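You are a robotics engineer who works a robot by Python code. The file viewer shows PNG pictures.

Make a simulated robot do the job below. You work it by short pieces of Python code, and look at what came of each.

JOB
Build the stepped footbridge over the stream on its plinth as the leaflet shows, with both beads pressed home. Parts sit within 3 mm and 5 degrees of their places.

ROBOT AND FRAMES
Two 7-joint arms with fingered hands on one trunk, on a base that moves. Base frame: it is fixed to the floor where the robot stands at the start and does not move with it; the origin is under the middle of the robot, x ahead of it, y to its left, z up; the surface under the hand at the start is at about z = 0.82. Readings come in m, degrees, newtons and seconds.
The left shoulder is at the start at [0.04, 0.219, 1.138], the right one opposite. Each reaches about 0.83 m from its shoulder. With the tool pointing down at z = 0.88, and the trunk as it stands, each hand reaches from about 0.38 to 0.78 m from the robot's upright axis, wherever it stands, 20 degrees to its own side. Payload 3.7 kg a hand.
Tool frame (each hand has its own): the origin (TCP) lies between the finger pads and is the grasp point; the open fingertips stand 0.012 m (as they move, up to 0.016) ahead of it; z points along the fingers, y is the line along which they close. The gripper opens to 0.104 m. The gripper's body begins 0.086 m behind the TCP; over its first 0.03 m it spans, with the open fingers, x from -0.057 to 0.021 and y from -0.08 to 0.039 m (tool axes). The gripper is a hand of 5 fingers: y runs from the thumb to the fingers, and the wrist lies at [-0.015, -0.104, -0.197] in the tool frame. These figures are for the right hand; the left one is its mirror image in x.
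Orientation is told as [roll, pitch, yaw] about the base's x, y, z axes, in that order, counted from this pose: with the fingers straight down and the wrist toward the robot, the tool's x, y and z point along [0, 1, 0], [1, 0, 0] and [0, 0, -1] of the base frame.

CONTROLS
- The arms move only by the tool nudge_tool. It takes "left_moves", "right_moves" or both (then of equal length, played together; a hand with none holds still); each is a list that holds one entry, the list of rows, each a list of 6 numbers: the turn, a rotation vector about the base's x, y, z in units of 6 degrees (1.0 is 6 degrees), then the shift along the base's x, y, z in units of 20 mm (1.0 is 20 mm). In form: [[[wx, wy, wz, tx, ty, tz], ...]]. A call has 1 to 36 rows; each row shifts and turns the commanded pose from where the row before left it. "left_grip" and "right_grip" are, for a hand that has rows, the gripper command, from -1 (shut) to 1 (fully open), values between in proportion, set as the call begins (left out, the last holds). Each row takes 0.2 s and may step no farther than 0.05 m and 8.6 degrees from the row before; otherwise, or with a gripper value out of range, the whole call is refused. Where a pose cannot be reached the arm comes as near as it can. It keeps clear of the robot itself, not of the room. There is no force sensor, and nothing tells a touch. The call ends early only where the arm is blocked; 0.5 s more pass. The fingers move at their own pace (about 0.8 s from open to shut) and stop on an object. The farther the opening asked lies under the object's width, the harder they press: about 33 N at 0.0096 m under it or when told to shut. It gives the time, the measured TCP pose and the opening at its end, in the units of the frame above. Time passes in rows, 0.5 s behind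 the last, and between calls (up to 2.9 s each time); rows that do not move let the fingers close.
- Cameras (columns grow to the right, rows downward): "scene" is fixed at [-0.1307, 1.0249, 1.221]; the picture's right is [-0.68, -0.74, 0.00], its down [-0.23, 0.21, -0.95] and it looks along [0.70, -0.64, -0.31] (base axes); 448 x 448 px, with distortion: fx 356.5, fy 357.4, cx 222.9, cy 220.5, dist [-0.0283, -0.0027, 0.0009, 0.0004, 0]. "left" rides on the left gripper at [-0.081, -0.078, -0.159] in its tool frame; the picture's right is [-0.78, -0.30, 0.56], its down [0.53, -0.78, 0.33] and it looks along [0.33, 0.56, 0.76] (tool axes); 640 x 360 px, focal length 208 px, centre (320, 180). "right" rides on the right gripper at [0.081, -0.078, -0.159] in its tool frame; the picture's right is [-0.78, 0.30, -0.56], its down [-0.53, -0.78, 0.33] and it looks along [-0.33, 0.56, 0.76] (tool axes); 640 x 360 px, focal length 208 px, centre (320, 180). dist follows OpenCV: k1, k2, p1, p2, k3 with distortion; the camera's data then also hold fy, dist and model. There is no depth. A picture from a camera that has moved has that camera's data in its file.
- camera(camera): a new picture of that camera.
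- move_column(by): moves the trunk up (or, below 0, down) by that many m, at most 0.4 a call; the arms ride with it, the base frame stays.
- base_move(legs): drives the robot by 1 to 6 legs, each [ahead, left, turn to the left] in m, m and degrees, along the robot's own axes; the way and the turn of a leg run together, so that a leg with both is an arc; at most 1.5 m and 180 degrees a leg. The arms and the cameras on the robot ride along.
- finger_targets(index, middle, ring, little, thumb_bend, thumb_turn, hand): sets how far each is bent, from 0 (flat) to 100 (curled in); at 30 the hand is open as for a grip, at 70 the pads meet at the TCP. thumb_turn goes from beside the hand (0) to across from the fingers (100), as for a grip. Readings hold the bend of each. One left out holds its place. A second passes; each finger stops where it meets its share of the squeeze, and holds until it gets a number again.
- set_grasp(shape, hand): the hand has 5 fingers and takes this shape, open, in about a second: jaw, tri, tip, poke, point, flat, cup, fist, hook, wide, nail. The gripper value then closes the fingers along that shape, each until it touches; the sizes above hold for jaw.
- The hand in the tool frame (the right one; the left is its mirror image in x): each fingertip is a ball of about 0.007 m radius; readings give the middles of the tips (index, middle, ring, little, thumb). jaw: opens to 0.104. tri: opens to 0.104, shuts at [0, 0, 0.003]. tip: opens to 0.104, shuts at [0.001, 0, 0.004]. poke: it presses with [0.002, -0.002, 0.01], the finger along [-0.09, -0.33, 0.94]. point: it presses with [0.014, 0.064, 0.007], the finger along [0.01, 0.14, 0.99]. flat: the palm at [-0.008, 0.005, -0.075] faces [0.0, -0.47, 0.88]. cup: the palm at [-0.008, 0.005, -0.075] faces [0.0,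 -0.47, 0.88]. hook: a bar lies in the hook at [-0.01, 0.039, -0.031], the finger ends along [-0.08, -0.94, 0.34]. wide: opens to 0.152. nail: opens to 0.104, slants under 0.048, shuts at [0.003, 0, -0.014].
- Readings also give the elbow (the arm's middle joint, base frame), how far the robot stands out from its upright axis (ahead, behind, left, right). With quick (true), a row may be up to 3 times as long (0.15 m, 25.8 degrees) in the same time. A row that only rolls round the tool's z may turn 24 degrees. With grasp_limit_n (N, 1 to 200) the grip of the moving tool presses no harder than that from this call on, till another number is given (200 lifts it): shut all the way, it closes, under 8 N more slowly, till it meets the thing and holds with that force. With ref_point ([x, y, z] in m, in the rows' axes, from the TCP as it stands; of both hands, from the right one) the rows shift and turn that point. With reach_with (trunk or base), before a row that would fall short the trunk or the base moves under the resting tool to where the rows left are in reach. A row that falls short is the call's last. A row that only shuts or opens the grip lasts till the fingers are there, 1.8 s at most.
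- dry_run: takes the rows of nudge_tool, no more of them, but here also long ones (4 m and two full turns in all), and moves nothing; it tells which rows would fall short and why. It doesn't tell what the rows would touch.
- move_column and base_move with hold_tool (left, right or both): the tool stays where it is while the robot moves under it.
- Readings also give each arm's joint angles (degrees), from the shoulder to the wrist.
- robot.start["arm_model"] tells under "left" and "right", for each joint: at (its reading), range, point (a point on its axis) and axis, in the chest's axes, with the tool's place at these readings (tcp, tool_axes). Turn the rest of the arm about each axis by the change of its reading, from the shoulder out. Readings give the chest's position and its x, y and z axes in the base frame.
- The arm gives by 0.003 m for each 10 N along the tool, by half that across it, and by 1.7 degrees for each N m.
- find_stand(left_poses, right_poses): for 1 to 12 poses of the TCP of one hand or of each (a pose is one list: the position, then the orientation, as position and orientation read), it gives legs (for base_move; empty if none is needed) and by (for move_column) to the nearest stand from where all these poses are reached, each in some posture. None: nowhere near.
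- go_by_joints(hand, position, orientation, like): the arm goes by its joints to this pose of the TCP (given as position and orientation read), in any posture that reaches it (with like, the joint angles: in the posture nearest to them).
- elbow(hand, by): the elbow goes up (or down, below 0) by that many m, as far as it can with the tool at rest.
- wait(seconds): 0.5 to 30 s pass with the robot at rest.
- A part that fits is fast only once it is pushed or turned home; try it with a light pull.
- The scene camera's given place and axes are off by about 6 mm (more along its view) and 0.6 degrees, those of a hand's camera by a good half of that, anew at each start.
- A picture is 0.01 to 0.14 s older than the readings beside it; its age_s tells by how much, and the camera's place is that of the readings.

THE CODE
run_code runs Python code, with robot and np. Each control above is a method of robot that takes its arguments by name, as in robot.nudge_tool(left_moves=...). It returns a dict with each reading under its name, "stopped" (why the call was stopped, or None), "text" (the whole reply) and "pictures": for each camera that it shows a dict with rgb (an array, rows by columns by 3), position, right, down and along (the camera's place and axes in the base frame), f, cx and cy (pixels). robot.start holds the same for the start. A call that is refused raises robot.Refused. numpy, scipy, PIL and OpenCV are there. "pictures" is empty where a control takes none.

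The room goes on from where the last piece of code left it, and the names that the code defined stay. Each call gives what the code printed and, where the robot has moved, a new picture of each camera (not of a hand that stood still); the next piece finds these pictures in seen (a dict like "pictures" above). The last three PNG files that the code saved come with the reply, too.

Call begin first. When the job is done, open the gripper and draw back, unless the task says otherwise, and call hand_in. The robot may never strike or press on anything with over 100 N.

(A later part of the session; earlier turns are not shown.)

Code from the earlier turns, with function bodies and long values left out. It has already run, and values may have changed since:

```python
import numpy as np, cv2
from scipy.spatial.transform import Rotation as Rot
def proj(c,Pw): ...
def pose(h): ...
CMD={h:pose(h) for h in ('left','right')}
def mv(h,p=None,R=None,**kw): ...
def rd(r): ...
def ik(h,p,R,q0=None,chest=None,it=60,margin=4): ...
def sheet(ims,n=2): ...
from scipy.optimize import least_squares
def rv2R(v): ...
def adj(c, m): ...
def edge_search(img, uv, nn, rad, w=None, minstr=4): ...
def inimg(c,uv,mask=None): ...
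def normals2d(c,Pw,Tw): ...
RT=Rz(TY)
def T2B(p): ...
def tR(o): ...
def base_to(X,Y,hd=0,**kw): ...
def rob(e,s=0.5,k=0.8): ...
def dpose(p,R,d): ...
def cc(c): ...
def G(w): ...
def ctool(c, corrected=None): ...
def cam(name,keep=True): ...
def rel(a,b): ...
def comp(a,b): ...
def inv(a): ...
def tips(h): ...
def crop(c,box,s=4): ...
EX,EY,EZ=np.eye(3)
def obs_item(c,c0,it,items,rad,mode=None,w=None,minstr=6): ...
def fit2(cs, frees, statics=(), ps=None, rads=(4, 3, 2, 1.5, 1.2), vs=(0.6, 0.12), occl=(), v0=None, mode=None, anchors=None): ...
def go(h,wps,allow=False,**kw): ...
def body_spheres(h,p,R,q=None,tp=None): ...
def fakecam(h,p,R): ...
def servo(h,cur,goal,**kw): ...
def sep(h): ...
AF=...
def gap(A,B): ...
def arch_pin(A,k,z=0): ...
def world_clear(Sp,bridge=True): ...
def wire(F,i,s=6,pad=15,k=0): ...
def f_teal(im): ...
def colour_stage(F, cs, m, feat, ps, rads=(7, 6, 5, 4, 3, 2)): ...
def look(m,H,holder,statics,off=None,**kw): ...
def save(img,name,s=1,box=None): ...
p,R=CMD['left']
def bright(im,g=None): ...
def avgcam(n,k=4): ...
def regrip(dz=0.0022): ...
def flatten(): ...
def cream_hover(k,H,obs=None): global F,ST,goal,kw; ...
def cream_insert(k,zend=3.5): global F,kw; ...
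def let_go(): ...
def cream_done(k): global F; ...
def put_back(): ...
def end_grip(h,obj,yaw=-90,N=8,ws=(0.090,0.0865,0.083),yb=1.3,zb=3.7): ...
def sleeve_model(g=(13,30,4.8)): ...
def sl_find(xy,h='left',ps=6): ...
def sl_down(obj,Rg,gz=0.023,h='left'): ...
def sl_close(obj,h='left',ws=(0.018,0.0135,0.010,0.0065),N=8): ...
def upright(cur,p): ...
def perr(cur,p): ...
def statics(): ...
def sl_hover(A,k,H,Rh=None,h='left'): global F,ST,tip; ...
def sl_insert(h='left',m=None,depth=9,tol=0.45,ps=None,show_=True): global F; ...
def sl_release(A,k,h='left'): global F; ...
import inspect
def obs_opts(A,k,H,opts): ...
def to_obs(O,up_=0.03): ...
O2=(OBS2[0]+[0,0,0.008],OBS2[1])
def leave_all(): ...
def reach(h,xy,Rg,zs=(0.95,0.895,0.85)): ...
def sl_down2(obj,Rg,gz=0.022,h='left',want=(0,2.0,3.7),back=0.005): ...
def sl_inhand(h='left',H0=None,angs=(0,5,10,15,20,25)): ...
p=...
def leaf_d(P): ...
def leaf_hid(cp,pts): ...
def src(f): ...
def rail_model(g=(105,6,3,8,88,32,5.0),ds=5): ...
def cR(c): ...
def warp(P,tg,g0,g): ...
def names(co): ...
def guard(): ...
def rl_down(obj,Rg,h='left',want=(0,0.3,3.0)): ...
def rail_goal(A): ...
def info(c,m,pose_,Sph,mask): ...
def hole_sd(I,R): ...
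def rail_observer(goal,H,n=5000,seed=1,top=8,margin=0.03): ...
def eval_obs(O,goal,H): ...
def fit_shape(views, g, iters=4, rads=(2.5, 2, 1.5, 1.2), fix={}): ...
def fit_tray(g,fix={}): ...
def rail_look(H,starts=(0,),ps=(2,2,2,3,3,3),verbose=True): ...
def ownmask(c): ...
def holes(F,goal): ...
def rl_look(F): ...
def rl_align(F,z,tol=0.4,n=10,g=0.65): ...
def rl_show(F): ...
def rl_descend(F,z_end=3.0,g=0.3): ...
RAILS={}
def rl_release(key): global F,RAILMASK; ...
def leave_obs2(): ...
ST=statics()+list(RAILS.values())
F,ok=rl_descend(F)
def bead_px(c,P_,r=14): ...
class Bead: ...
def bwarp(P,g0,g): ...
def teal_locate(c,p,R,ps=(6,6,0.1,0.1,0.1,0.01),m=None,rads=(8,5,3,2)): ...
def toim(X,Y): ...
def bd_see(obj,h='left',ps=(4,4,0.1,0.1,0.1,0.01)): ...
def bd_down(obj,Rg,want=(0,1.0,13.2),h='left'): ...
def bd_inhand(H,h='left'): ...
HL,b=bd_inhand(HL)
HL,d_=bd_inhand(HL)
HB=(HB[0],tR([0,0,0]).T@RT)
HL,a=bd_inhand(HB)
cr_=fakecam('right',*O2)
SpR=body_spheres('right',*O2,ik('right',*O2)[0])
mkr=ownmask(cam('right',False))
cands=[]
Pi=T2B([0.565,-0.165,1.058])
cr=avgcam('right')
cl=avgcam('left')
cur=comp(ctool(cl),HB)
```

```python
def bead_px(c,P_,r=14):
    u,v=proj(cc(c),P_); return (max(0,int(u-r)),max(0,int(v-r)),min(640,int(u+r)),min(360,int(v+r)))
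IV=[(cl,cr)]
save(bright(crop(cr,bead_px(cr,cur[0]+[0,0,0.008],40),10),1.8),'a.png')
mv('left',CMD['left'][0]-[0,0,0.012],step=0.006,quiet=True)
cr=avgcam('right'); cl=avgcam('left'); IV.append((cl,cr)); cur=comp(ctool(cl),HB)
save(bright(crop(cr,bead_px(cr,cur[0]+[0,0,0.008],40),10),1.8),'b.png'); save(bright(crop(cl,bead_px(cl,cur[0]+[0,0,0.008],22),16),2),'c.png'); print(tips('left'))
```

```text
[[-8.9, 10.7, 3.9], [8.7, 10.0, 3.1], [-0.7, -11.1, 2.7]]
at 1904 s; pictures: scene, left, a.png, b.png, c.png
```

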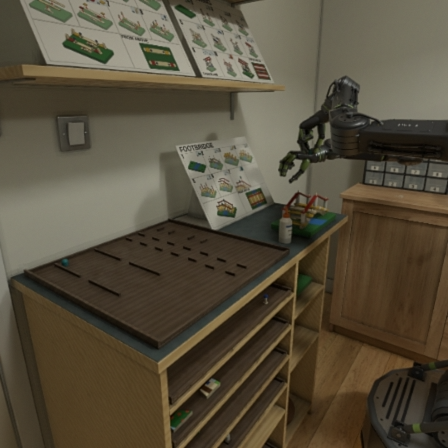

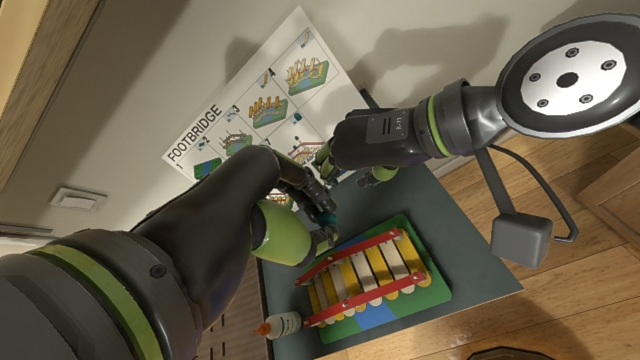

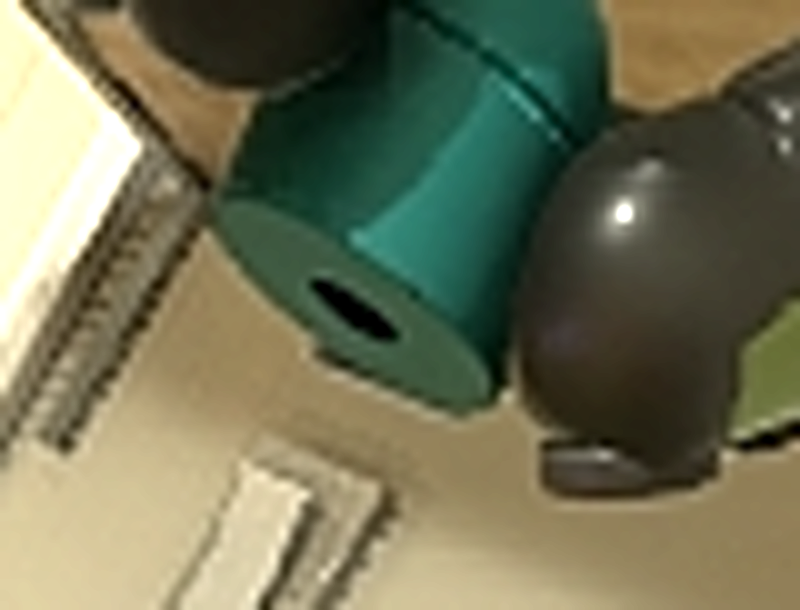

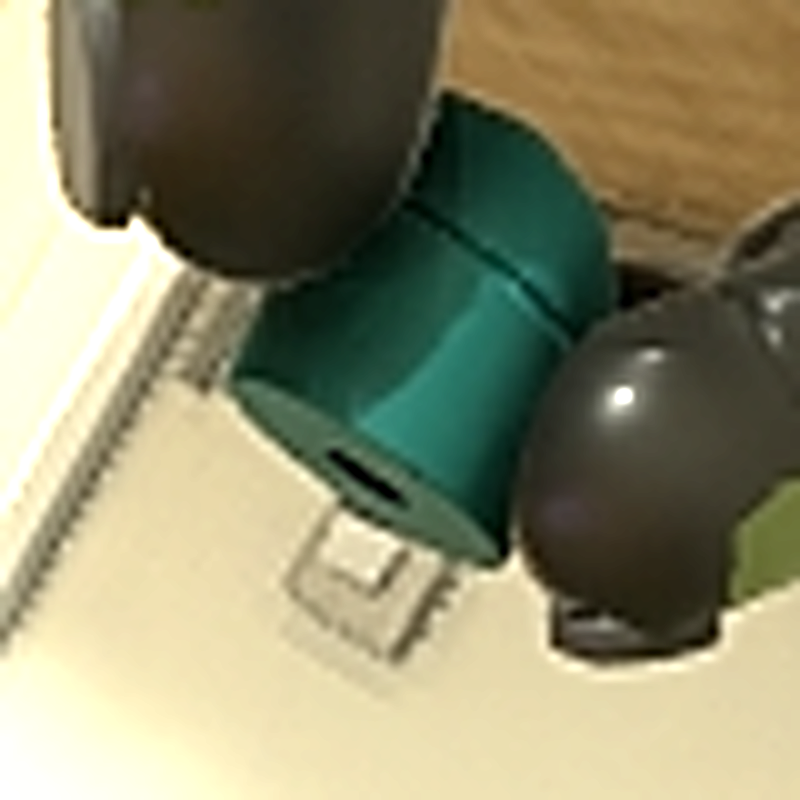

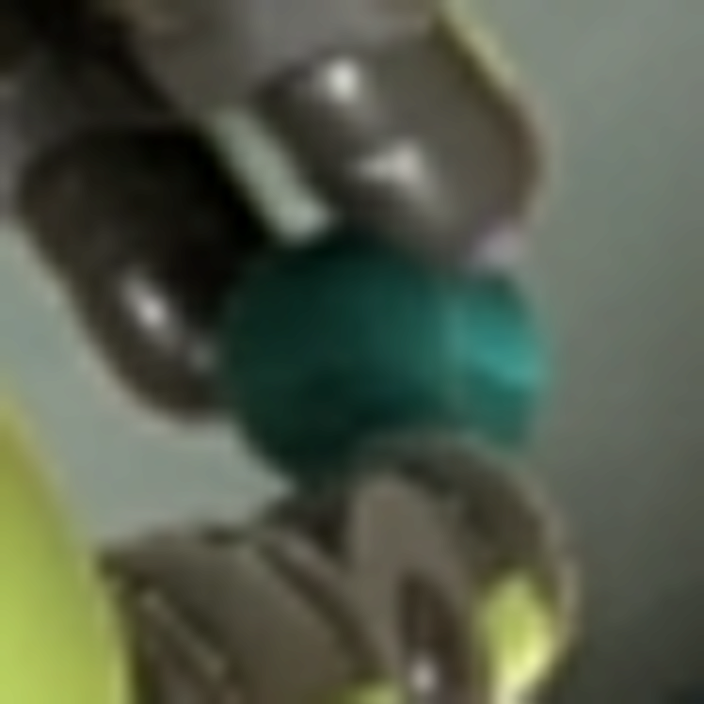

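```python
W_T=[3,-0.33,-0.32]
class Bead2(Bead):
    def elements(s,eye,crease='sil'):
        P,T,N,tg=Bead.elements(s,eye,crease)
        if eye[2]<-0.004 and getattr(s,'hole',False):
            a=np.radians(np.arange(0,360,30)); u=np.c_[np.cos(a),np.sin(a),0*a]
            P=np.r_[P,u*0.0023]; T=np.r_[T,np.cross(EZ,u)]; N=np.r_[N,u]; tg=np.r_[tg,np.full(len(a),2)]
        return P,T,N,tg
BD=Bead2((15,10.3,6.6),n=48); BD.hole=True
ims=[]
for cl,cr in IV:
    cur=comp(ctool(cl),HB); cams_=[cc(cl),cc(cr)]
    cur=colour_stage(dict(items=[(BD,*cur)],cams=cams_),[cl,cr],BD,f_teal,np.array([3,3,3,8,8,0.01]),rads=(7,6,5,4,3))
    Fb=fit2([cl,cr],[(BD,*cur)],[],ps=[(2,2,2,8,8,0.01)],vs=(1.2,0.2),rads=(3,2.5,2,1.5,1.2)); cur=Fb['items'][0][1:]
    Hn=rel(ctool(cl,Fb['cams'][0]),cur); print(np.round(Hn[0]*1000,1),np.round(Hn[1][:,2],3),Fb['n'],round(Fb['e'],2),np.round(Fb['sd'][:5],2),np.round(Fb['v'],2).tolist())
    ims+= [bright(wire(Fb,0,s=12,pad=8),2),bright(wire(Fb,1,s=10,pad=8),1.6)]
save(sheet(ims),'a.png')
```

```text
[-1.2  3.1 12.7] [ 0.087 -0.061 -0.994] [[33], [25]] 0.16 [0.9  1.13 0.97 1.02 1.05] [[-0.29, 0.11, -0.8, -0.02, -0.02, -0.01], [-0.43, 0.53, 0.6, -0.03, -0.02, 0.0]]
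[-0.8  2.7 10.8] [-0.101 -0.128 -0.987] [[34], [19]] 0.13 [0.9  1.08 0.99 1.63 1.28] [[-0.21, 0.03, 0.24, 0.0, -0.03, 0.01], [-0.15, 0.23, -0.3, -0.0, -0.01, -0.01]]
at 1904 s; pictures: a.png
```

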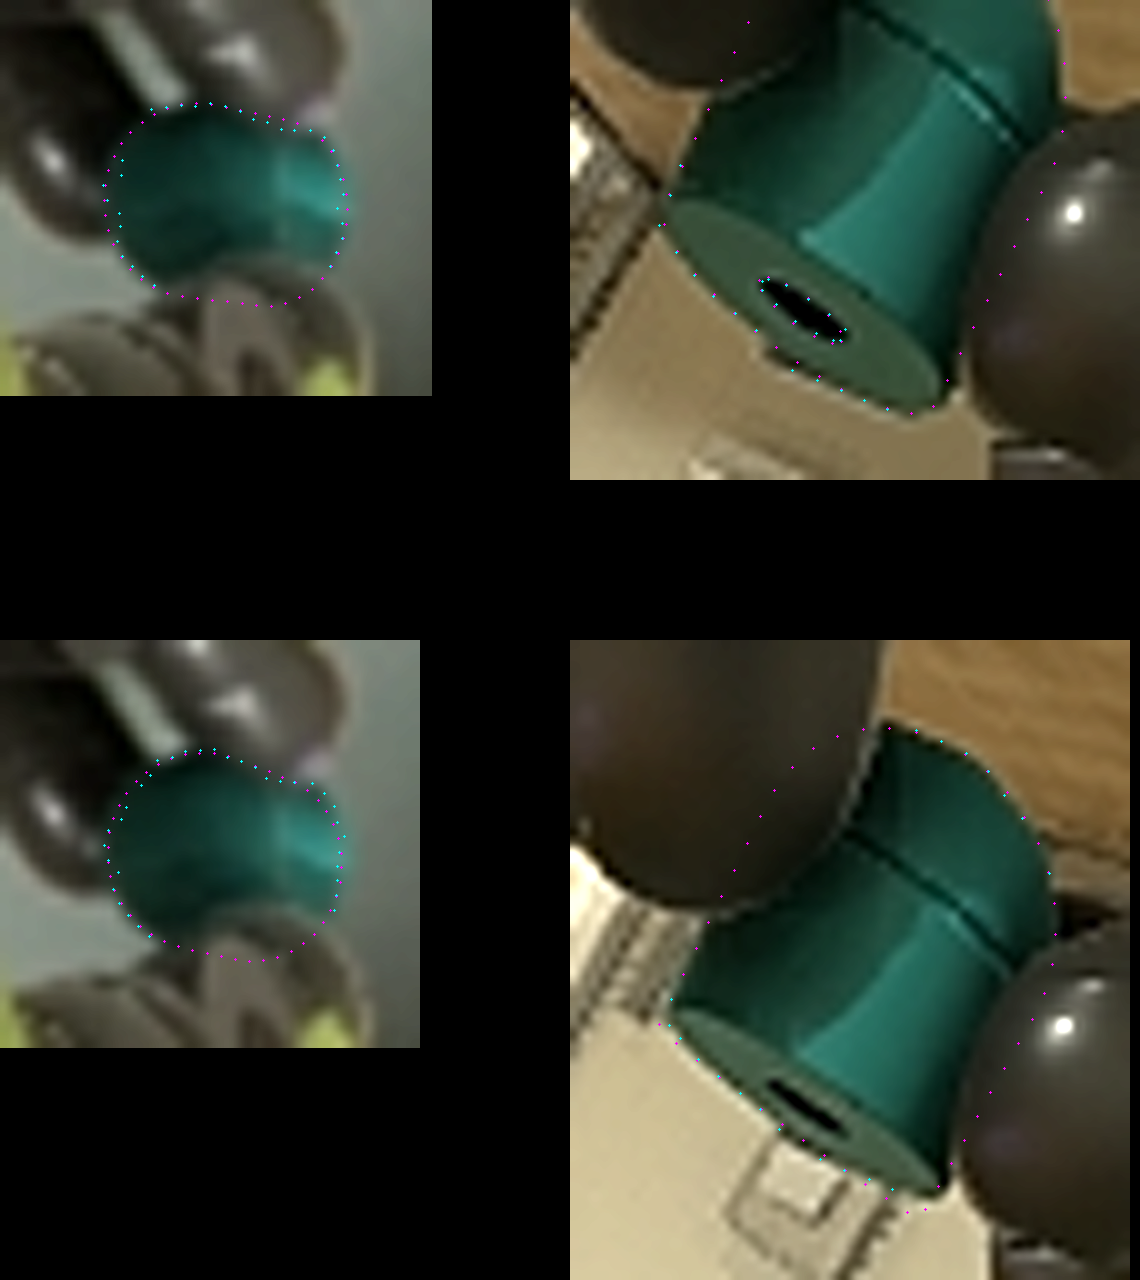

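```python
def base_fit(IV,H,rads=(2.5,2,1.5,1.2,1.0,1.0)):
    x=np.zeros(6+6*len(IV)); a=np.radians(np.arange(0,360,10)); u=np.c_[np.cos(a),np.sin(a),0*a]; ims=[]
    def st(x,i):
        cl,cr=IV[i]; ctr=H[0]+H[1]@[0,0,0.005]; c2,R2=dpose(ctr,H[1],x[:6]); Hh=(c2-R2@[0,0,0.005],R2); return Hh,comp(ctool(cl),Hh),cc(cl),adj(cc(cr),x[6+6*i:12+6*i])
    for rad in rads:
        O=[]
        for i,(cl,cr) in enumerate(IV):
            Hh,(p,R),c_l,c_r=st(x,i); ob=[]
            ob.append((0,obs_item(c_l,cl,(BD,p,R),[],rad+0.5)))
            o=obs_item(c_r,cr,(BD,p,R),[],rad); k=(o['P'][:,2]>0.0008)|(o['tg']==2); ob.append((1,{q:o[q][k] for q in('P','uv','nn')}))
            P=u*0.0075; Pw=P@R.T+p; uv,nn=normals2d(c_r,Pw,np.cross(EZ,u)@R.T); sg=np.sign(((proj(c_r,Pw+2e-4*u@R.T)-uv)*nn).sum(1)); nn=nn*sg[:,None]
            near=(u@R.T)@(c_r['position']-p)>0; f32=cr['rgb'].astype(np.float32)
            off1,ok1,_=edge_search(f32,uv,nn,rad,w=[-1,0,0],minstr=4); off2,ok2,_=edge_search(f32,uv,nn,rad,w=[1,0,0],minstr=8)
            off=np.where(near,off1,off2); ok=np.where(near,ok1,ok2); ob.append((1,dict(P=P[ok],uv=(uv+off[:,None]*nn)[ok],nn=nn[ok]))); O.append(ob)
        def rs(x):
            out=[]
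            for i in range(len(IV)):
                Hh,(p,R),c_l,c_r=st(x,i)
                for j,o in O[i]: out.append(rob(((proj((c_l,c_r)[j],o['P']@R.T+p)-o['uv'])*o['nn']).sum(1)))
            return np.concatenate(out+[x[:6]/[2,2,2,8,8,0.01],(x[6:].reshape(-1,6)/[1.5,1.5,1.5,0.25,0.25,0.25]).ravel()])
        s_=least_squares(rs,x); x=s_.x
    for i in range(len(IV)):
        Hh,(p,R),c_l,c_r=st(x,i); o=dict(uv=np.concatenate([o['uv'] for j,o in O[i] if j==1])); ims.append(bright(wire(dict(cams=[c_r],items=[(BD,p,R)],O=[[o]]),0,s=12,pad=8),1.6))
    print(np.round(Hh[0]*1000,1),np.round(Hh[1][:,2],3),round(np.median(np.abs(s_.fun))*0.5,2),np.round(np.sqrt(np.diag(np.linalg.inv(s_.jac.T@s_.jac)))[:5],2),np.round(x[6:],1)); save(sheet(ims),'a.png'); return Hh
Hs=(np.array([-0.0012,0.0031,0.0127]),upright((0,HB[1]),0)[1] if False else rv2R(np.radians([-4,-4,0]))@HB[1]); print(Hs[1][:,2])
HB2=base_fit(IV,Hs); HB2=base_fit(IV,HB2,rads=(1.5,1.2,1))
```

```text
[ 0.0697 -0.0697 -0.9951]
[-0.7  2.8 11.9] [-0.051 -0.093 -0.994] 0.22 [0.37 0.4  0.74 0.73 0.6 ] [ 0.2 -0.5  0.3  0.1  0.   0.  -0.6  0.4  0.6 -0.1 -0.  -0.1]
[-0.8  2.9 11.7] [-0.071 -0.123 -0.99 ] 0.18 [0.38 0.4  0.76 0.69 0.58] [ 0.1 -0.5  0.3  0.   0.  -0.  -0.4 -0.4  0.4 -0.  -0.  -0. ]
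at 1904 s; pictures: a.png
```

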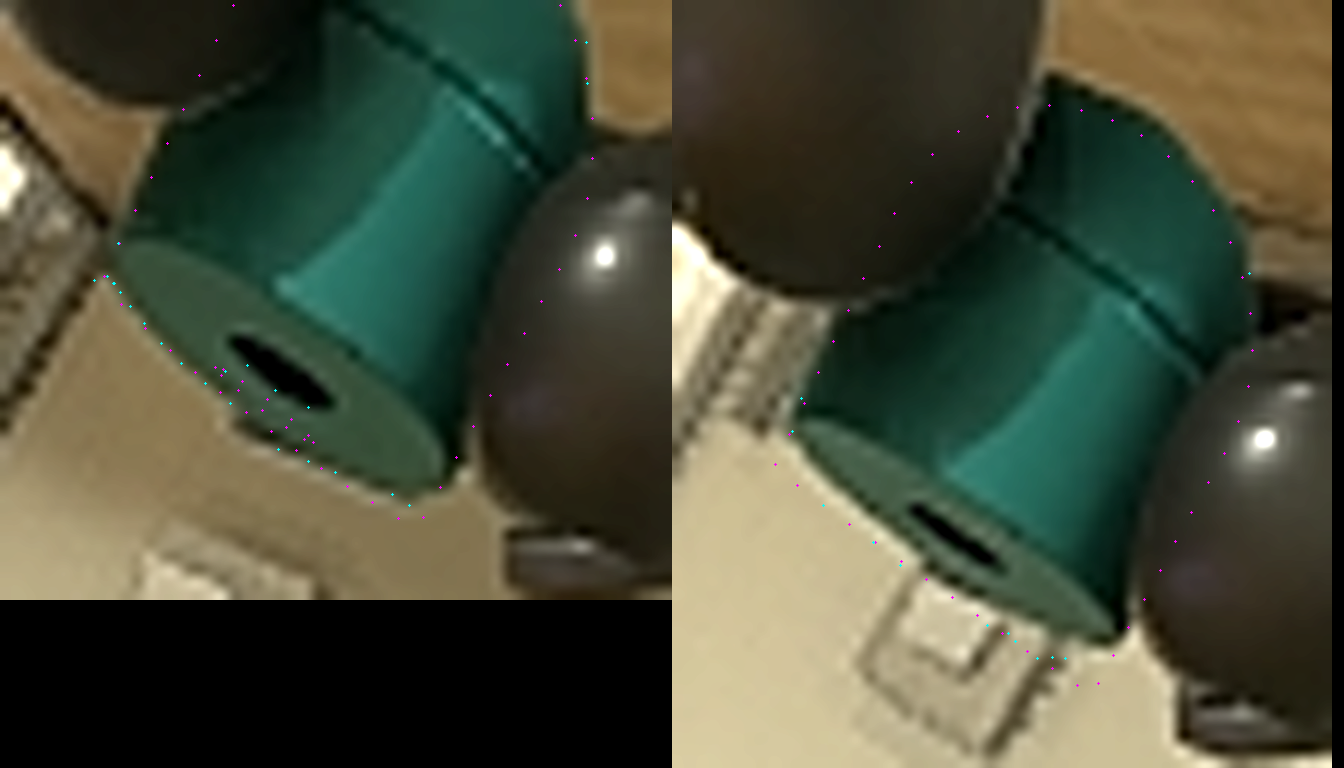

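```python
src_=inspect.getsource(base_fit).replace("def base_fit(IV,H,rads=(2.5,2,1.5,1.2,1.0,1.0)):","def base_fit(IV,H,hc,rads=(2,1.5,1.2,1.0,1.0)):").replace("    for rad in rads:\n","""    def r0(y):
        xx=np.r_[np.zeros(6),y]; out=[]
        for i in range(len(IV)):
            Hh,(p,R),c_l,c_r=st(xx,i); out.append((proj(c_r,p)-hc[i])*20)
        return np.concatenate(out+[(y.reshape(-1,6)/[1.5,1.5,1.5,0.25,0.25,0.25]).ravel()])
    x[6:]=least_squares(r0,x[6:]).x
    for rad in rads:
""",1)
exec(src_)
hc=[]
for (cl,cr),pt in zip(IV,((355,309),(365,477))):
    b=bead_px(cr,comp(ctool(cl),HB)[0]+[0,0,0.008],40); hc.append(np.array(b[:2])+(np.array(pt)+0.5)/10-0.5)
HB2=base_fit(IV,Hs,hc)
```

```text
[-1.6  2.9 11.9] [ 0.091 -0.065 -0.994] 0.17 [0.36 0.39 0.75 0.43 0.43] [-0.1  0.4  0.9 -0.1 -0.   0.  -1.   1.2  1.3 -0.  -0.  -0. ]
at 1904 s; pictures: a.png
```

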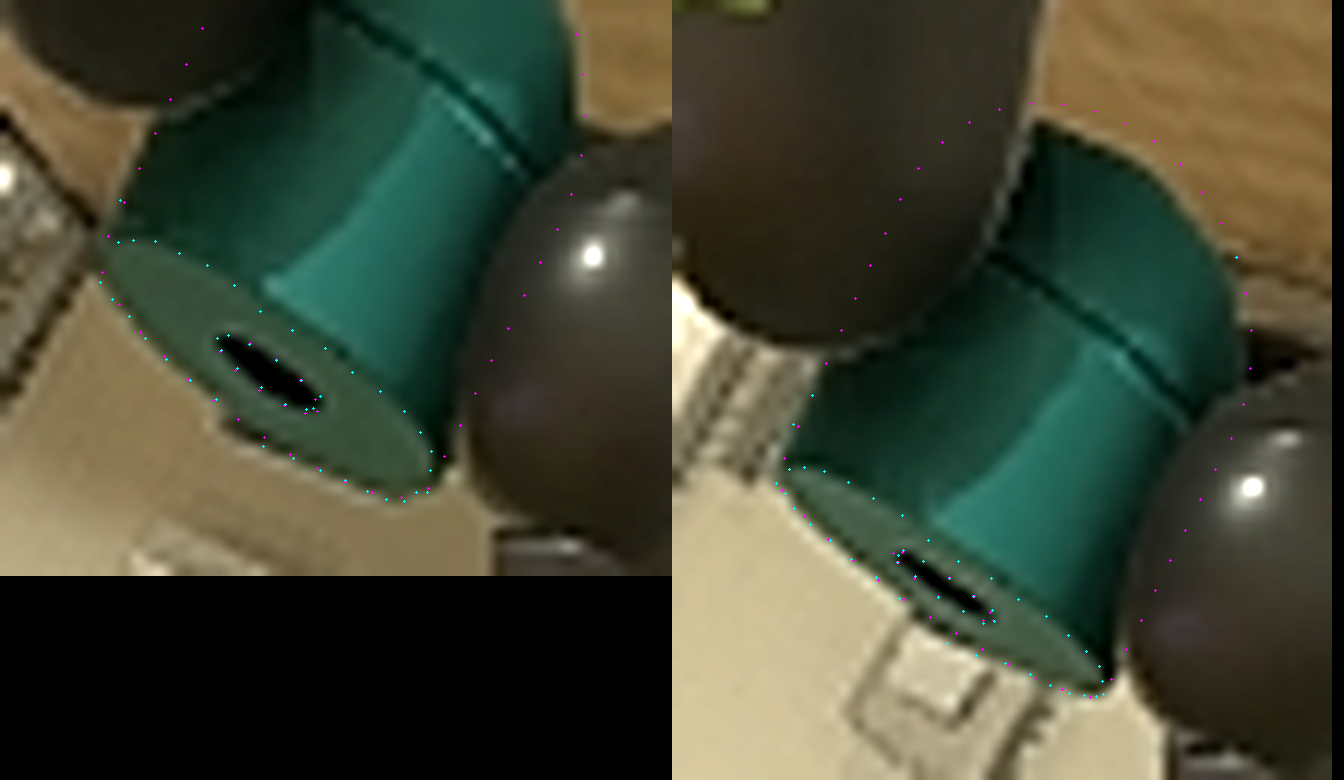

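```python
exec(src_.replace("return Hh","global LASTST; LASTST=[st(x,i) for i in range(len(IV))]; return Hh"))
BD=Bead2((15,10.0,5.9),n=48); BD.hole=True
HB2=base_fit(IV,HB2,hc)
ims=[]
for Hh,(p,R),c_l,c_r in LASTST:
    a=np.radians(np.arange(0,360,10)); u=np.c_[np.cos(a),np.sin(a),0*a]; u=u[(u@R.T)@(c_r['position']-p)>0]
    o=dict(uv=proj(c_r,(u*0.0075+[0,0,0.010])@R.T+p)); ims.append(bright(wire(dict(cams=[c_r],items=[(BD,p,R)],O=[[o]]),0,s=12,pad=8),1.6))
ims.append(bright(wire(dict(cams=[c_l],items=[(BD,p,R)],O=[[dict(uv=[])]]),0,s=14,pad=8),2))
save(sheet(ims),'a.png')
```

```text
Traceback (most recent call last):
  File "code302", line 3, in <module>
    HB2=base_fit(IV,HB2,hc)
  File "code25", line 77, in dpose
    def dpose(p,R,d): return p+np.asarray(d[:3])*1e-3, rv2R(np.radians(d[3:6]))@R
                                                       ~~~~^^^^^^^^^^^^^^^^^^^^
RecursionError: maximum recursion depth exceeded
at 1904 s; pictures: none, as the robot has not moved
```

```python
exec(src_.replace("'a.png'); return Hh","'a.png'); LASTST[:]=[st(x,i) for i in range(len(IV))]; return Hh")); LASTST=[]
HB2=base_fit(IV,HB2,hc)
ims=[]
for Hh,(p,R),c_l,c_r in LASTST:
    a=np.radians(np.arange(0,360,10)); u=np.c_[np.cos(a),np.sin(a),0*a]; u=u[(u@R.T)@(c_r['position']-p)>0]
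    o=dict(uv=proj(c_r,(u*0.0075+[0,0,0.010])@R.T+p)); ims.append(bright(wire(dict(cams=[c_r],items=[(BD,p,R)],O=[[o]]),0,s=12,pad=8),1.6))
ims.append(bright(wire(dict(cams=[c_l],items=[(BD,p,R)],O=[[dict(uv=[])]]),0,s=14,pad=8),2))
save(sheet(ims),'a.png')
```

```text
[-1.7  2.7 11.4] [ 0.092 -0.065 -0.994] 0.16 [0.36 0.38 0.73 0.42 0.43] [ 0.1 -0.1  0.8 -0.1 -0.   0.  -0.7  0.9  0.9 -0.  -0.  -0. ]
at 1904 s; pictures: a.png
```

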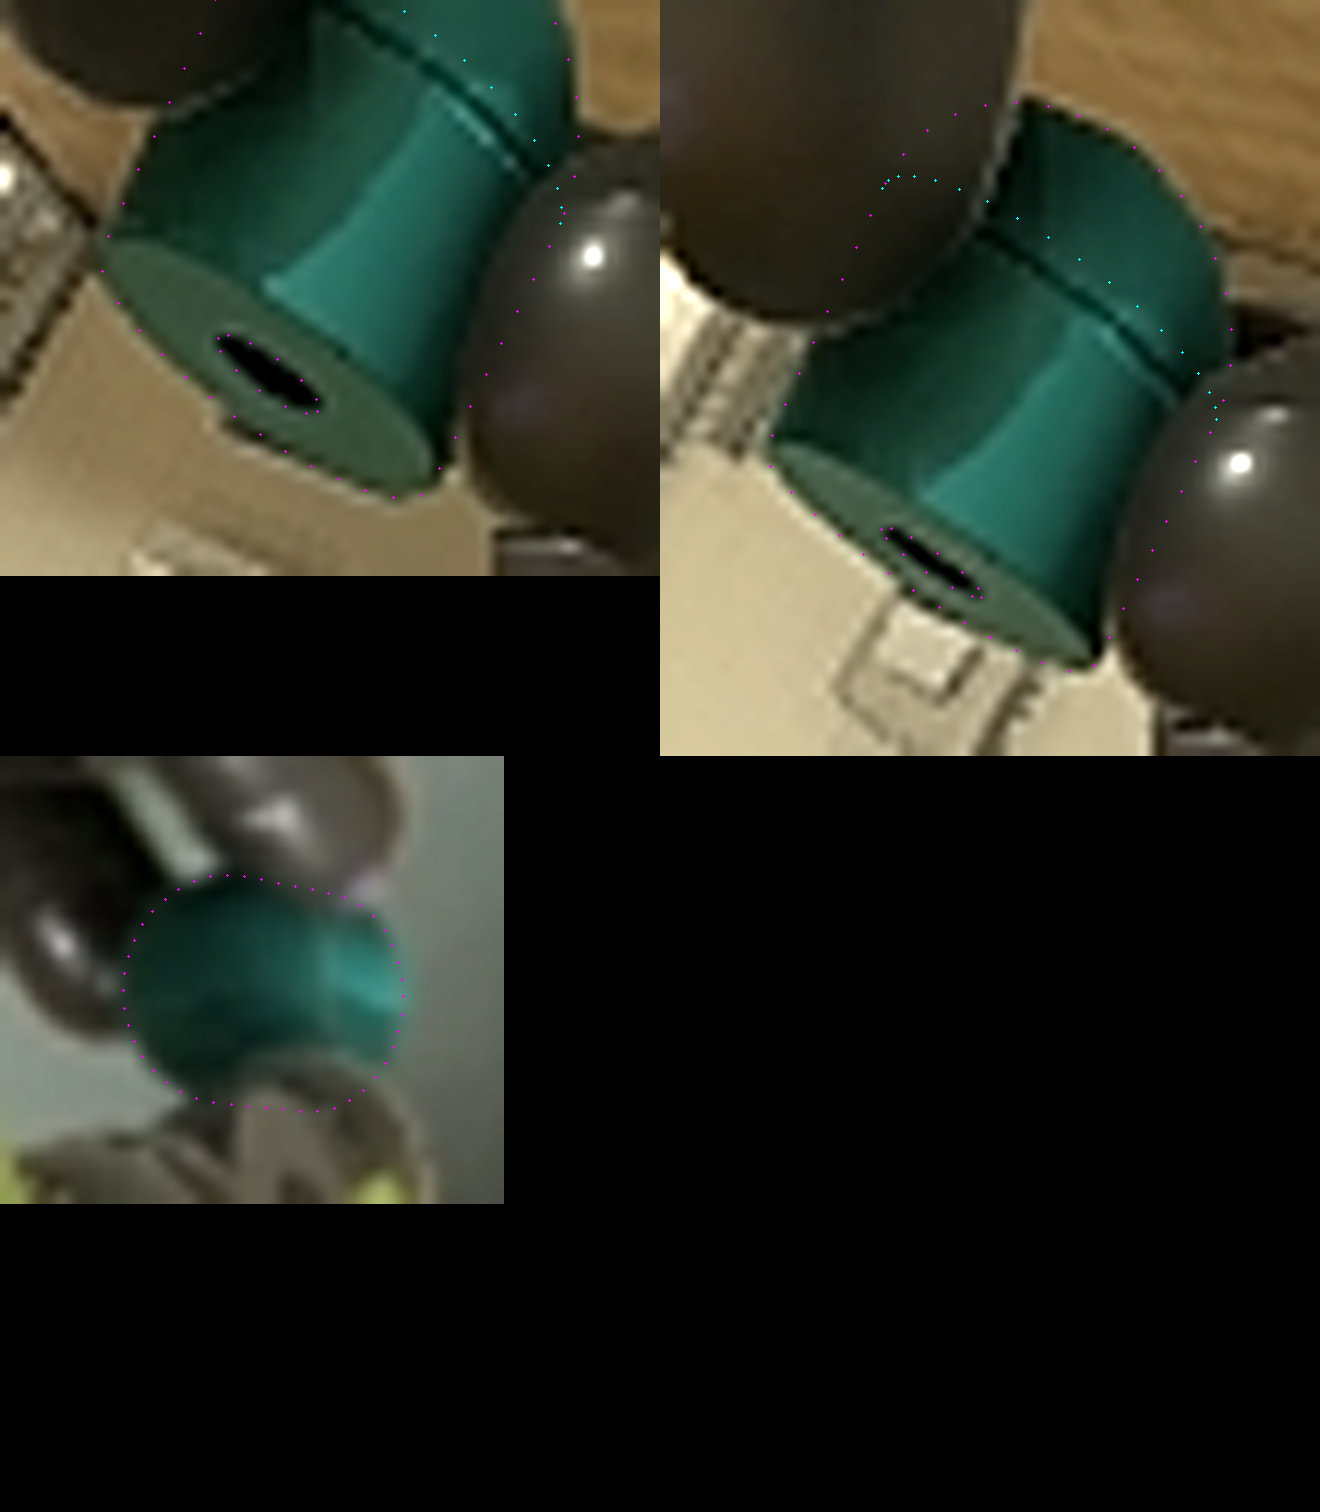

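```python
BD=Bead2((15,9.0,7.2),n=48); BD.hole=False
HB2=(HB2[0]+[0,0,0.0002],HB2[1])
_statics=statics
def statics(): return _statics()+list(RAILS.values())+list(BEADS.values())
BEADS={}
BPS=(0.7,0.7,0.7,0.7,0.7,0.01)
def bd_hover(A,H,dz=0.014):
    global F,ST,tip
    ST=statics(); tip=arch_pin(A,0,50); cur=comp((np.zeros(3),tR([0,0,0])),H); g=upright(cur,tip+[0,0,dz]); hp=comp(g,inv(H))
    go('left',[(np.r_[hp[0][:2],1.03],hp[1]),hp],step=0.015,ang=5,quiet=True)
    F=look(BD,H,'left',ST,ps=(1.5,1.5,1.5,0.7,0.7,0.01),rads=(3,2,1.5,1.2)); F=look(BD,F['H'],'left',ST,ps=BPS); print(perr(F['cur'],tip),sep('left'),np.round(F['H'][0]*1000,1),np.round(F['sd'][:5],2))
def bd_show(F,name='a.png'):
    ims=[]
    for i in (0,1):
        Fq=dict(F); o=dict(uv=np.r_[F['O'][i][0]['uv'],proj(F['cams'][i],np.array([tip,tip-[0,0,0.004],tip-[0,0,0.008]]))]); Fq['O']=[[o],[o]]; ims.append(bright(wire(Fq,i,pad=24,s=12),1.7))
    save(sheet(ims),name)
bd_hover(AF,HB2); bd_show(F)
```

```text
hand shift [ 0.2  0.5 -0.5] [-0.  -0.1  0. ] e 0.21 [30, 20]
 hand shift [ 0.  -0.1 -0. ] [ 0.  -0.1  0. ] e 0.21 [29, 20]
(array([ 0.91,  1.76, 13.64]), array([ 0.3, -0.1])) 23.049999999999997 [-1.5  3.2 11. ] [0.19 0.29 0.24 0.68 0.67]
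at 1907 s; pictures: scene, left, a.png
```

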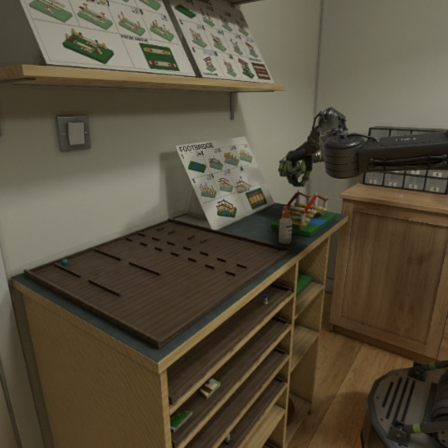

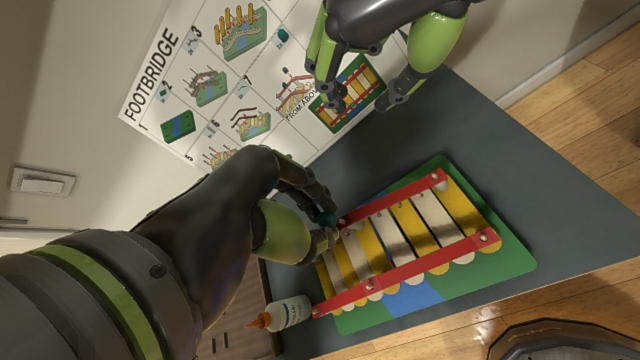

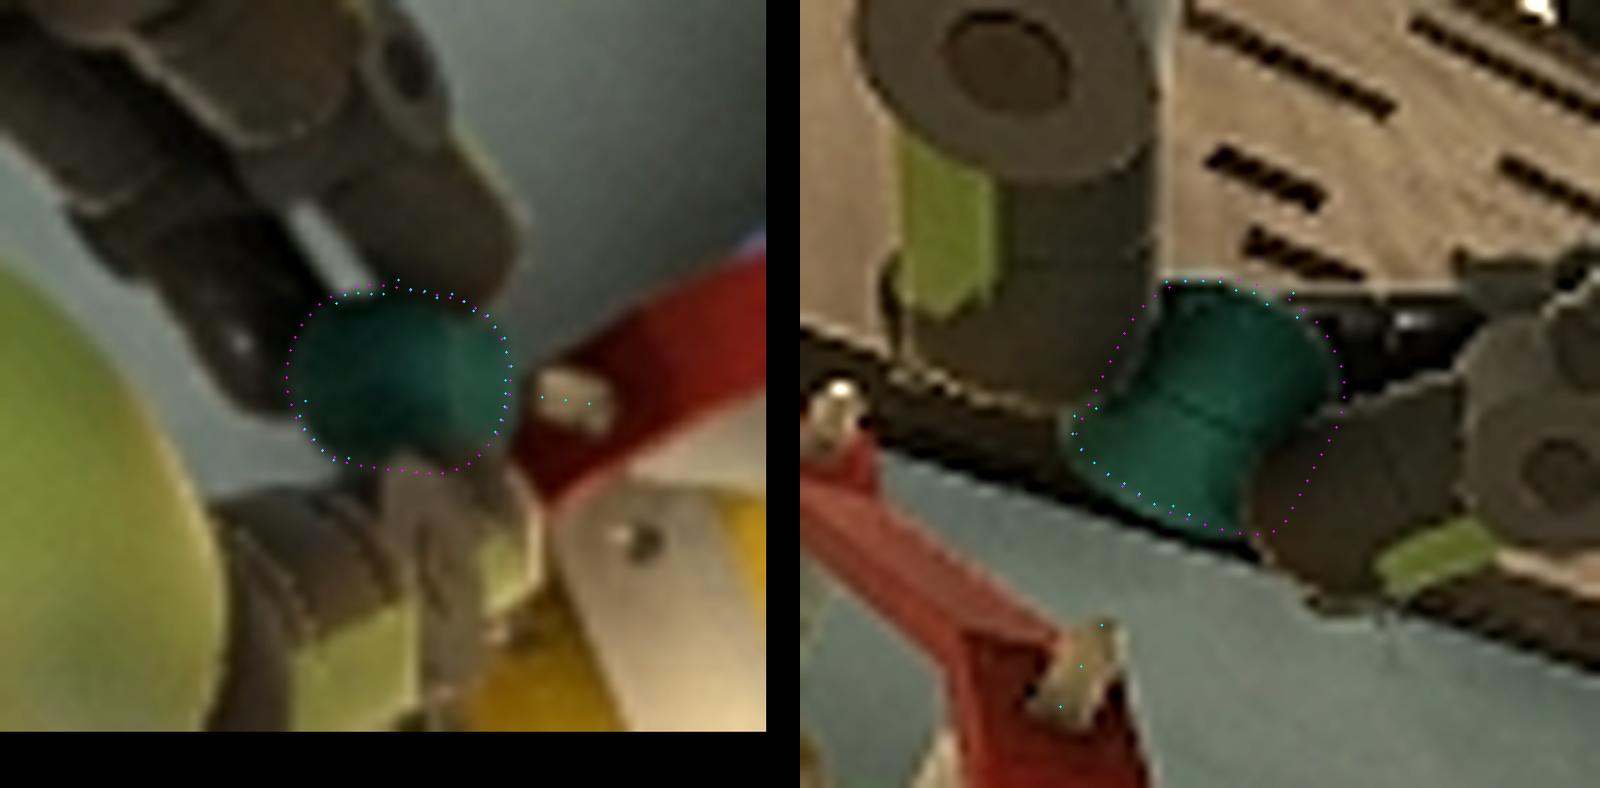

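```python
def bd_step(z,g,ps=None):
    global F
    e,tl=perr(F['cur'],tip); cur=F['cur']; tgt=upright(cur,tip+RT@np.r_[e[:2]*(1-g),z]*1e-3)
    D=Rot.from_matrix(tgt[1]@cur[1].T).as_rotvec()*0.6
    servo('left',cur,(tgt[0],rv2R(D)@cur[1]),quiet=True,step=0.004); F=look(BD,F['H'],'left',ST,ps=ps or BPS,verbose=False)
    e,tl=perr(F['cur'],tip); print('  ',e,tl,np.round(F['H'][0]*1000,1),np.round(F['H'][1][:2,2],3),F['n'][0][0],F['n'][1][0]); return e,tl
bd_step(4.5,0.9,ps=(1,1,1,1.5,1.5,0.01))
for i in range(2):
    F=look(BD,F['H'],'left',ST,ps=(1,1,1,2,2,0.01),verbose=False); print(perr(F['cur'],tip),np.round(F['H'][0]*1000,1),np.round(F['H'][1][:2,2],3),np.round(F['sd'][:5],2))
bd_show(F)
```

```text
[ 0.31 -0.28  4.72] [-0.  -0.4] [-2.   2.3 12. ] [ 0.089 -0.07 ] 31 24
(array([ 0.33, -0.24,  4.7 ]), array([-0.2, -0.5])) [-2.   2.4 12. ] [ 0.087 -0.072] [0.23 0.36 0.25 1.67 1.5 ]
(array([ 0.38, -0.2 ,  4.69]), array([-0.3, -0.7])) [-1.9  2.4 12.1] [ 0.085 -0.074] [0.24 0.36 0.25 1.67 1.52]
at 1908 s; pictures: scene, left, a.png
```

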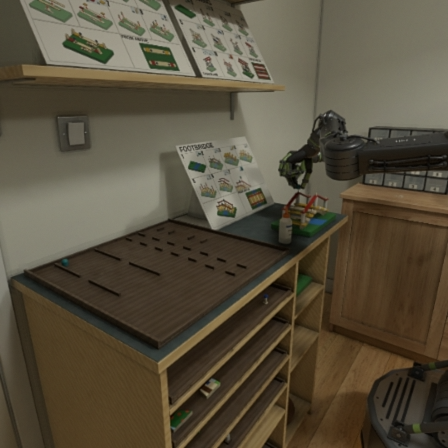

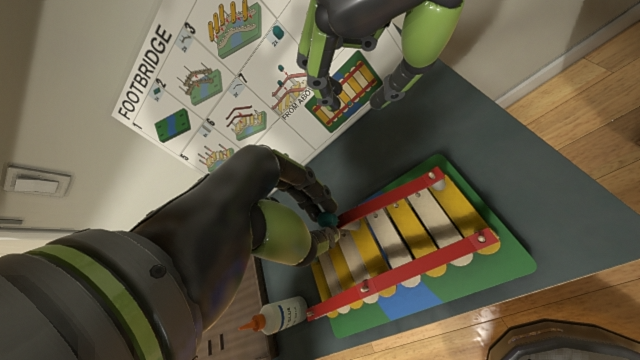

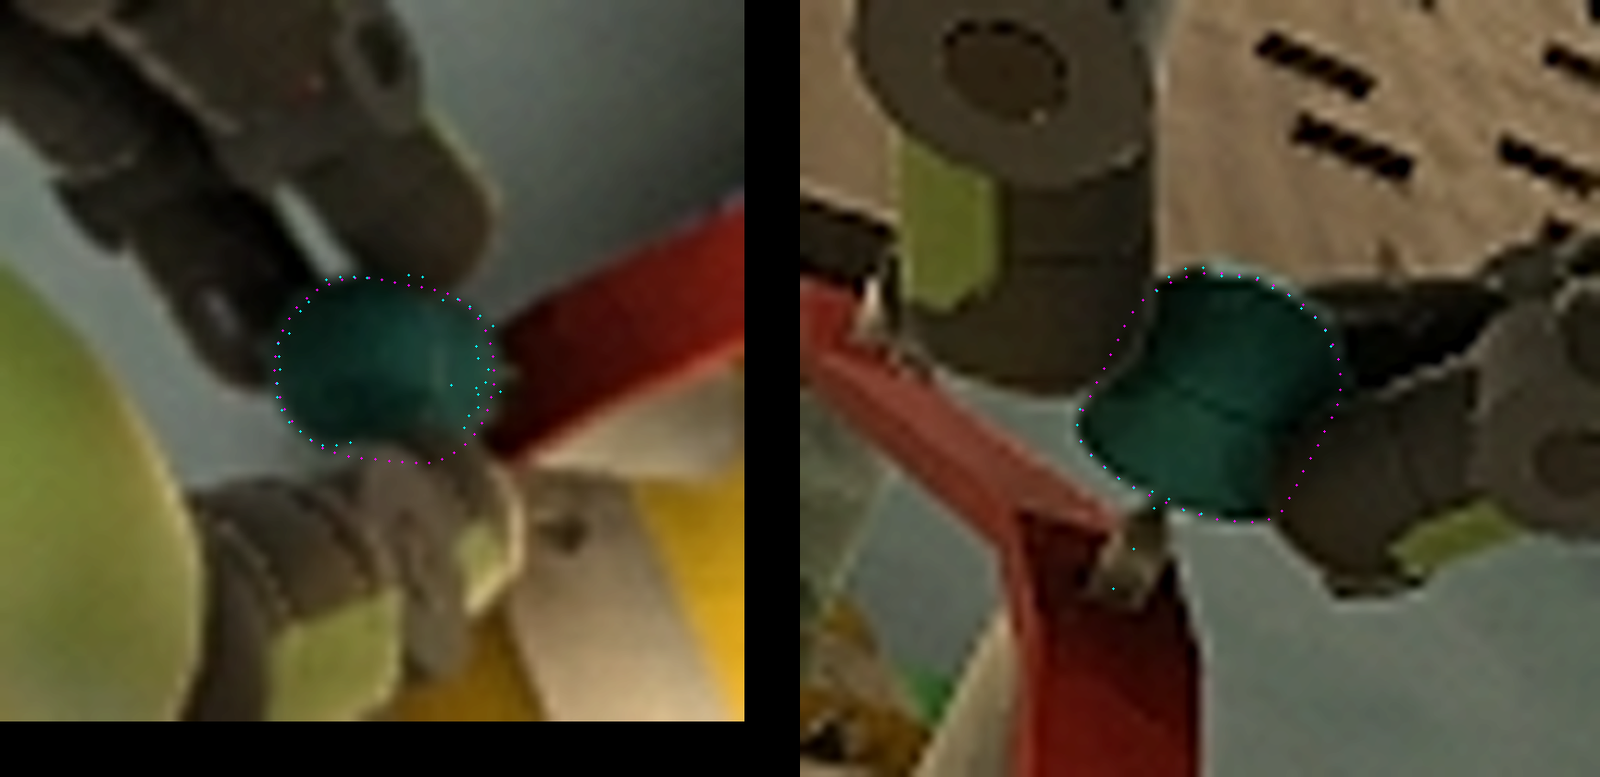

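```python
def bd_insert(depth=8.0):
    global F
    for i in range(10):
        e,tl=bd_step(1.7,0.6)
        if np.abs(e[:2]).max()<0.42 and abs(e[2]-1.5)<1.0 and np.abs(tl).max()<2: break
    else: return False
    H0=F['H']; lag=0
    for i in range(12):
        z0=e[2]
        if z0<-depth: return True
        mv('left',CMD['left'][0]-[0,0,0.0013]-RT@np.r_[e[:2]*0.3e-3,0],quiet=True,step=0.002); F=look(BD,F['H'],'left',ST,ps=(0.7,0.7,0.7,2,2,0.01),verbose=False); e,tl=perr(F['cur'],tip); lag=max(0,lag+1.3-(z0-e[2]))
        sl=np.round((F['H'][0]-H0[0])*1000,1); print('  down',e,tl,'slip',sl,'lag %.1f'%lag,'z err %.1f'%((pose('left')[0][2]-CMD['left'][0][2])*1000))
        if lag>2.6 or np.abs(tl).max()>7: return False
ok=bd_insert(); print(ok,tips('left')); bd_show(F)
```

```text
[-0.36 -0.5   2.34] [-0. -0.] [-1.9  2.8 11.6] [ 0.083 -0.072] 25 20
   [-0.75 -0.96  1.12] [-0. -0.] [-2.2  2.1 11.6] [ 0.083 -0.073] 21 23
   [-0.4  -0.18  1.93] [ 0.1 -0.2] [-2.5  2.5 11.4] [ 0.081 -0.071] 24 20
  down [-0.89 -0.92  1.02] [-0.   0.1] slip [-0.5 -0.3 -0.2] lag 0.4 z err 1.3
  down [-0.39 -1.17  0.05] [-0.2  1. ] slip [-0.8 -0.4 -0.5] lag 0.7 z err 0.2
  down [-0.1  -1.22 -0.68] [-1.3  1.9] slip [-0.6 -0.4 -0.6] lag 1.3 z err -0.0
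  down [ 0.22 -0.43 -1.05] [-0.  2.] slip [-0.2 -0.3 -1.1] lag 2.2 z err 1.4
  down [ 0.41 -0.74 -3.97] [-0.3  1.7] slip [-0.5  0.  -0.6] lag 0.6 z err 0.2
  down [ 0.33 -0.85 -4.84] [-0.4  1.8] slip [-0.8  0.1 -0.5] lag 1.0 z err 0.7
  down [ 0.38  0.42 -6.47] [0.2 1.1] slip [-0.2  0.4 -0.7] lag 0.7 z err -0.8
  down [ 0.24  0.05 -7.53] [0.9 0.1] slip [-0.7  0.6 -1.3] lag 0.9 z err -0.2
  down [ 0.43  0.75 -7.55] [1.3 1. ] slip [ 0.3  1.  -1.8] lag 2.2 z err 0.7
  down [ 1.17  0.38 -8.38] [1.  0.8] slip [ 0.   1.2 -1.6] lag 2.7 z err 0.3
False [[-8.9, 10.1, 4.9], [8.5, 8.9, 2.7], [-0.2, -11.8, 3.1]]
at 1918 s; pictures: scene, left, a.png
```

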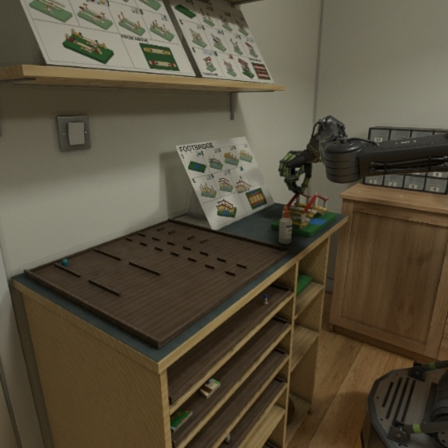

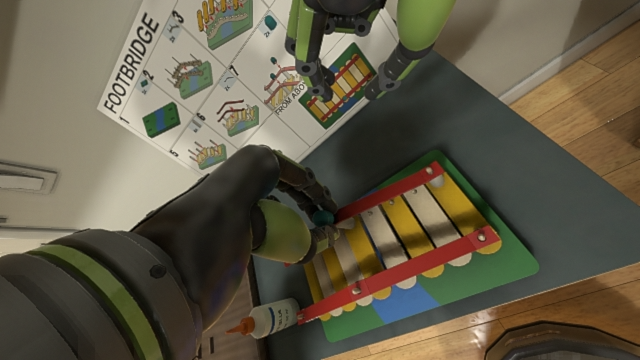

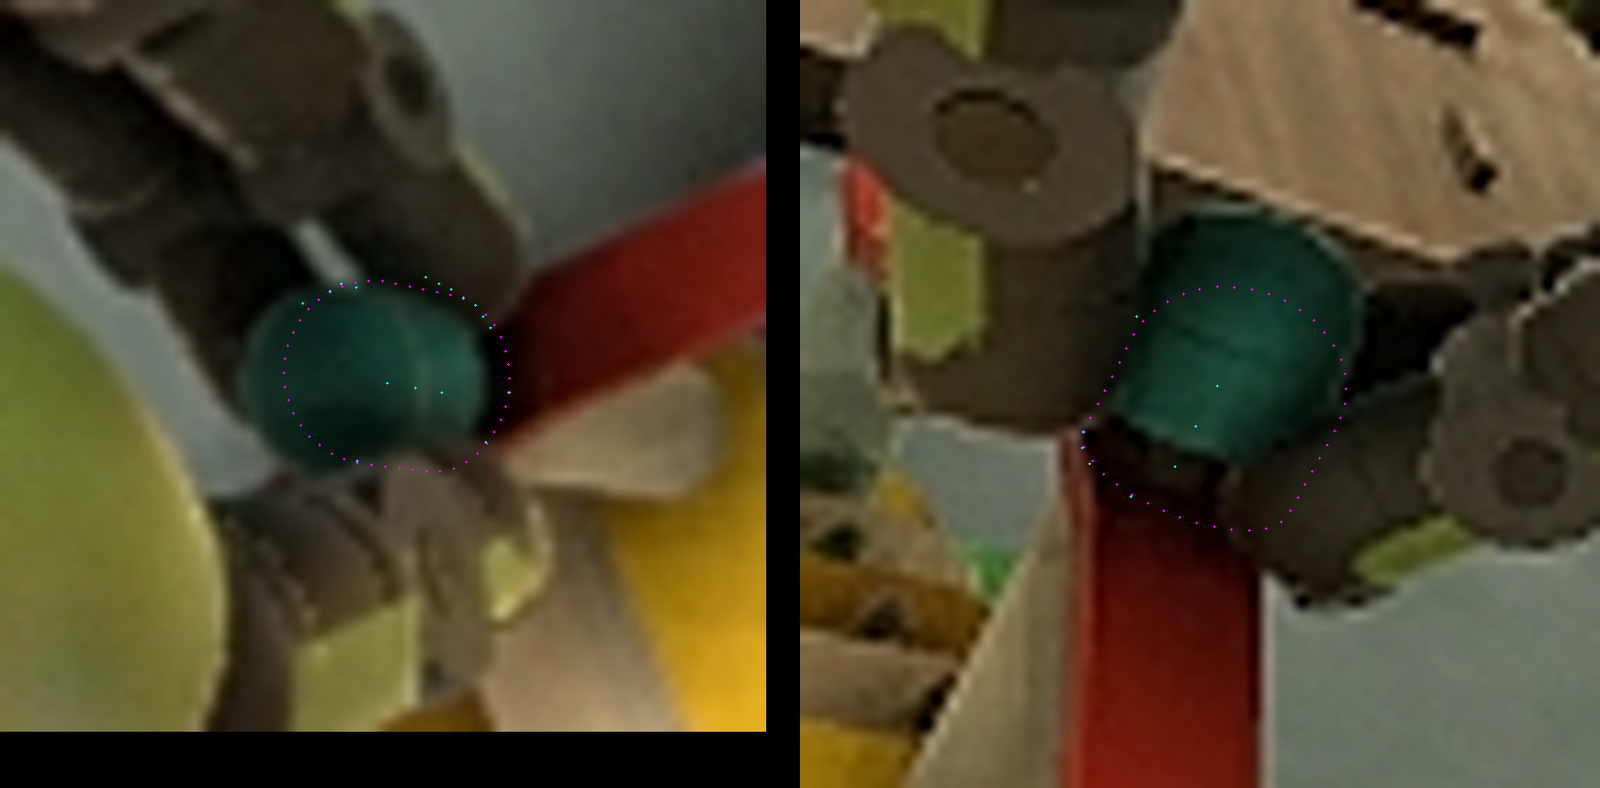

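```python
def bd_refit(z0s=(-1,-3,-5,-8),verbose=True):
    cs=[avgcam('left'),avgcam('right')]; g0_=(tip-[0,0,0.003],RT.copy())
    F0=fit2(cs,[],ST,ps=np.zeros((0,6)),vs=(1.5,0.25),rads=(4,3,2),occl=[(BD,*g0_)]); best=None
    for z0 in z0s:
        cur=(tip+[0,0,z0*1e-3],RT.copy())
        cur=colour_stage(dict(items=[(BD,*cur)]+ST,cams=F0['cams']),cs,BD,f_teal,np.array([1.5,1.5,4,3,3,0.01]),rads=(4,3,2.5,2))
        Fq=fit2(cs,[(BD,*cur)],ST,ps=[(1,1,1.5,3,3,0.01)],vs=(1.5,0.25),v0=F0['v'],rads=(1.8,1.5,1.2,1.2)); cur=Fq['items'][0][1:]
        inl=sum(int((np.abs(((proj(cm,oo[0]['P']@cur[1].T+cur[0])-oo[0]['uv'])*oo[0]['nn']).sum(1))<0.5).sum()) for cm,oo in zip(Fq['cams'],Fq['O']) if len(oo[0]['P']))
        if verbose: print(z0,*perr(cur,tip),[n[0] for n in Fq['n']],inl)
        if best is None or inl>best[0]: best=(inl,Fq)
    Fq=best[1]; Fq['cur']=Fq['items'][0][1:]; Fq['H']=rel(ctool(cs[0],Fq['cams'][0]),Fq['cur']); print('best',*perr(Fq['cur'],tip),'H',np.round(Fq['H'][0]*1000,1)); return Fq
F=bd_refit(); bd_show(F)
```

```text
-1 [-1.18  0.32 -1.74] [ 0.1 -4.3] [22, 16] 29
-3 [-1.17  0.32 -1.74] [ 0.  -4.2] [22, 16] 29
-5 [-1.15  0.36 -1.76] [-0.1 -4.4] [22, 15] 29
-8 [-1.14  0.36 -1.77] [-0.1 -4.4] [22, 15] 29
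best [-1.18  0.32 -1.74] [ 0.1 -4.3] H [-1.9  0.9  3.4]
at 1918 s; pictures: a.png
```

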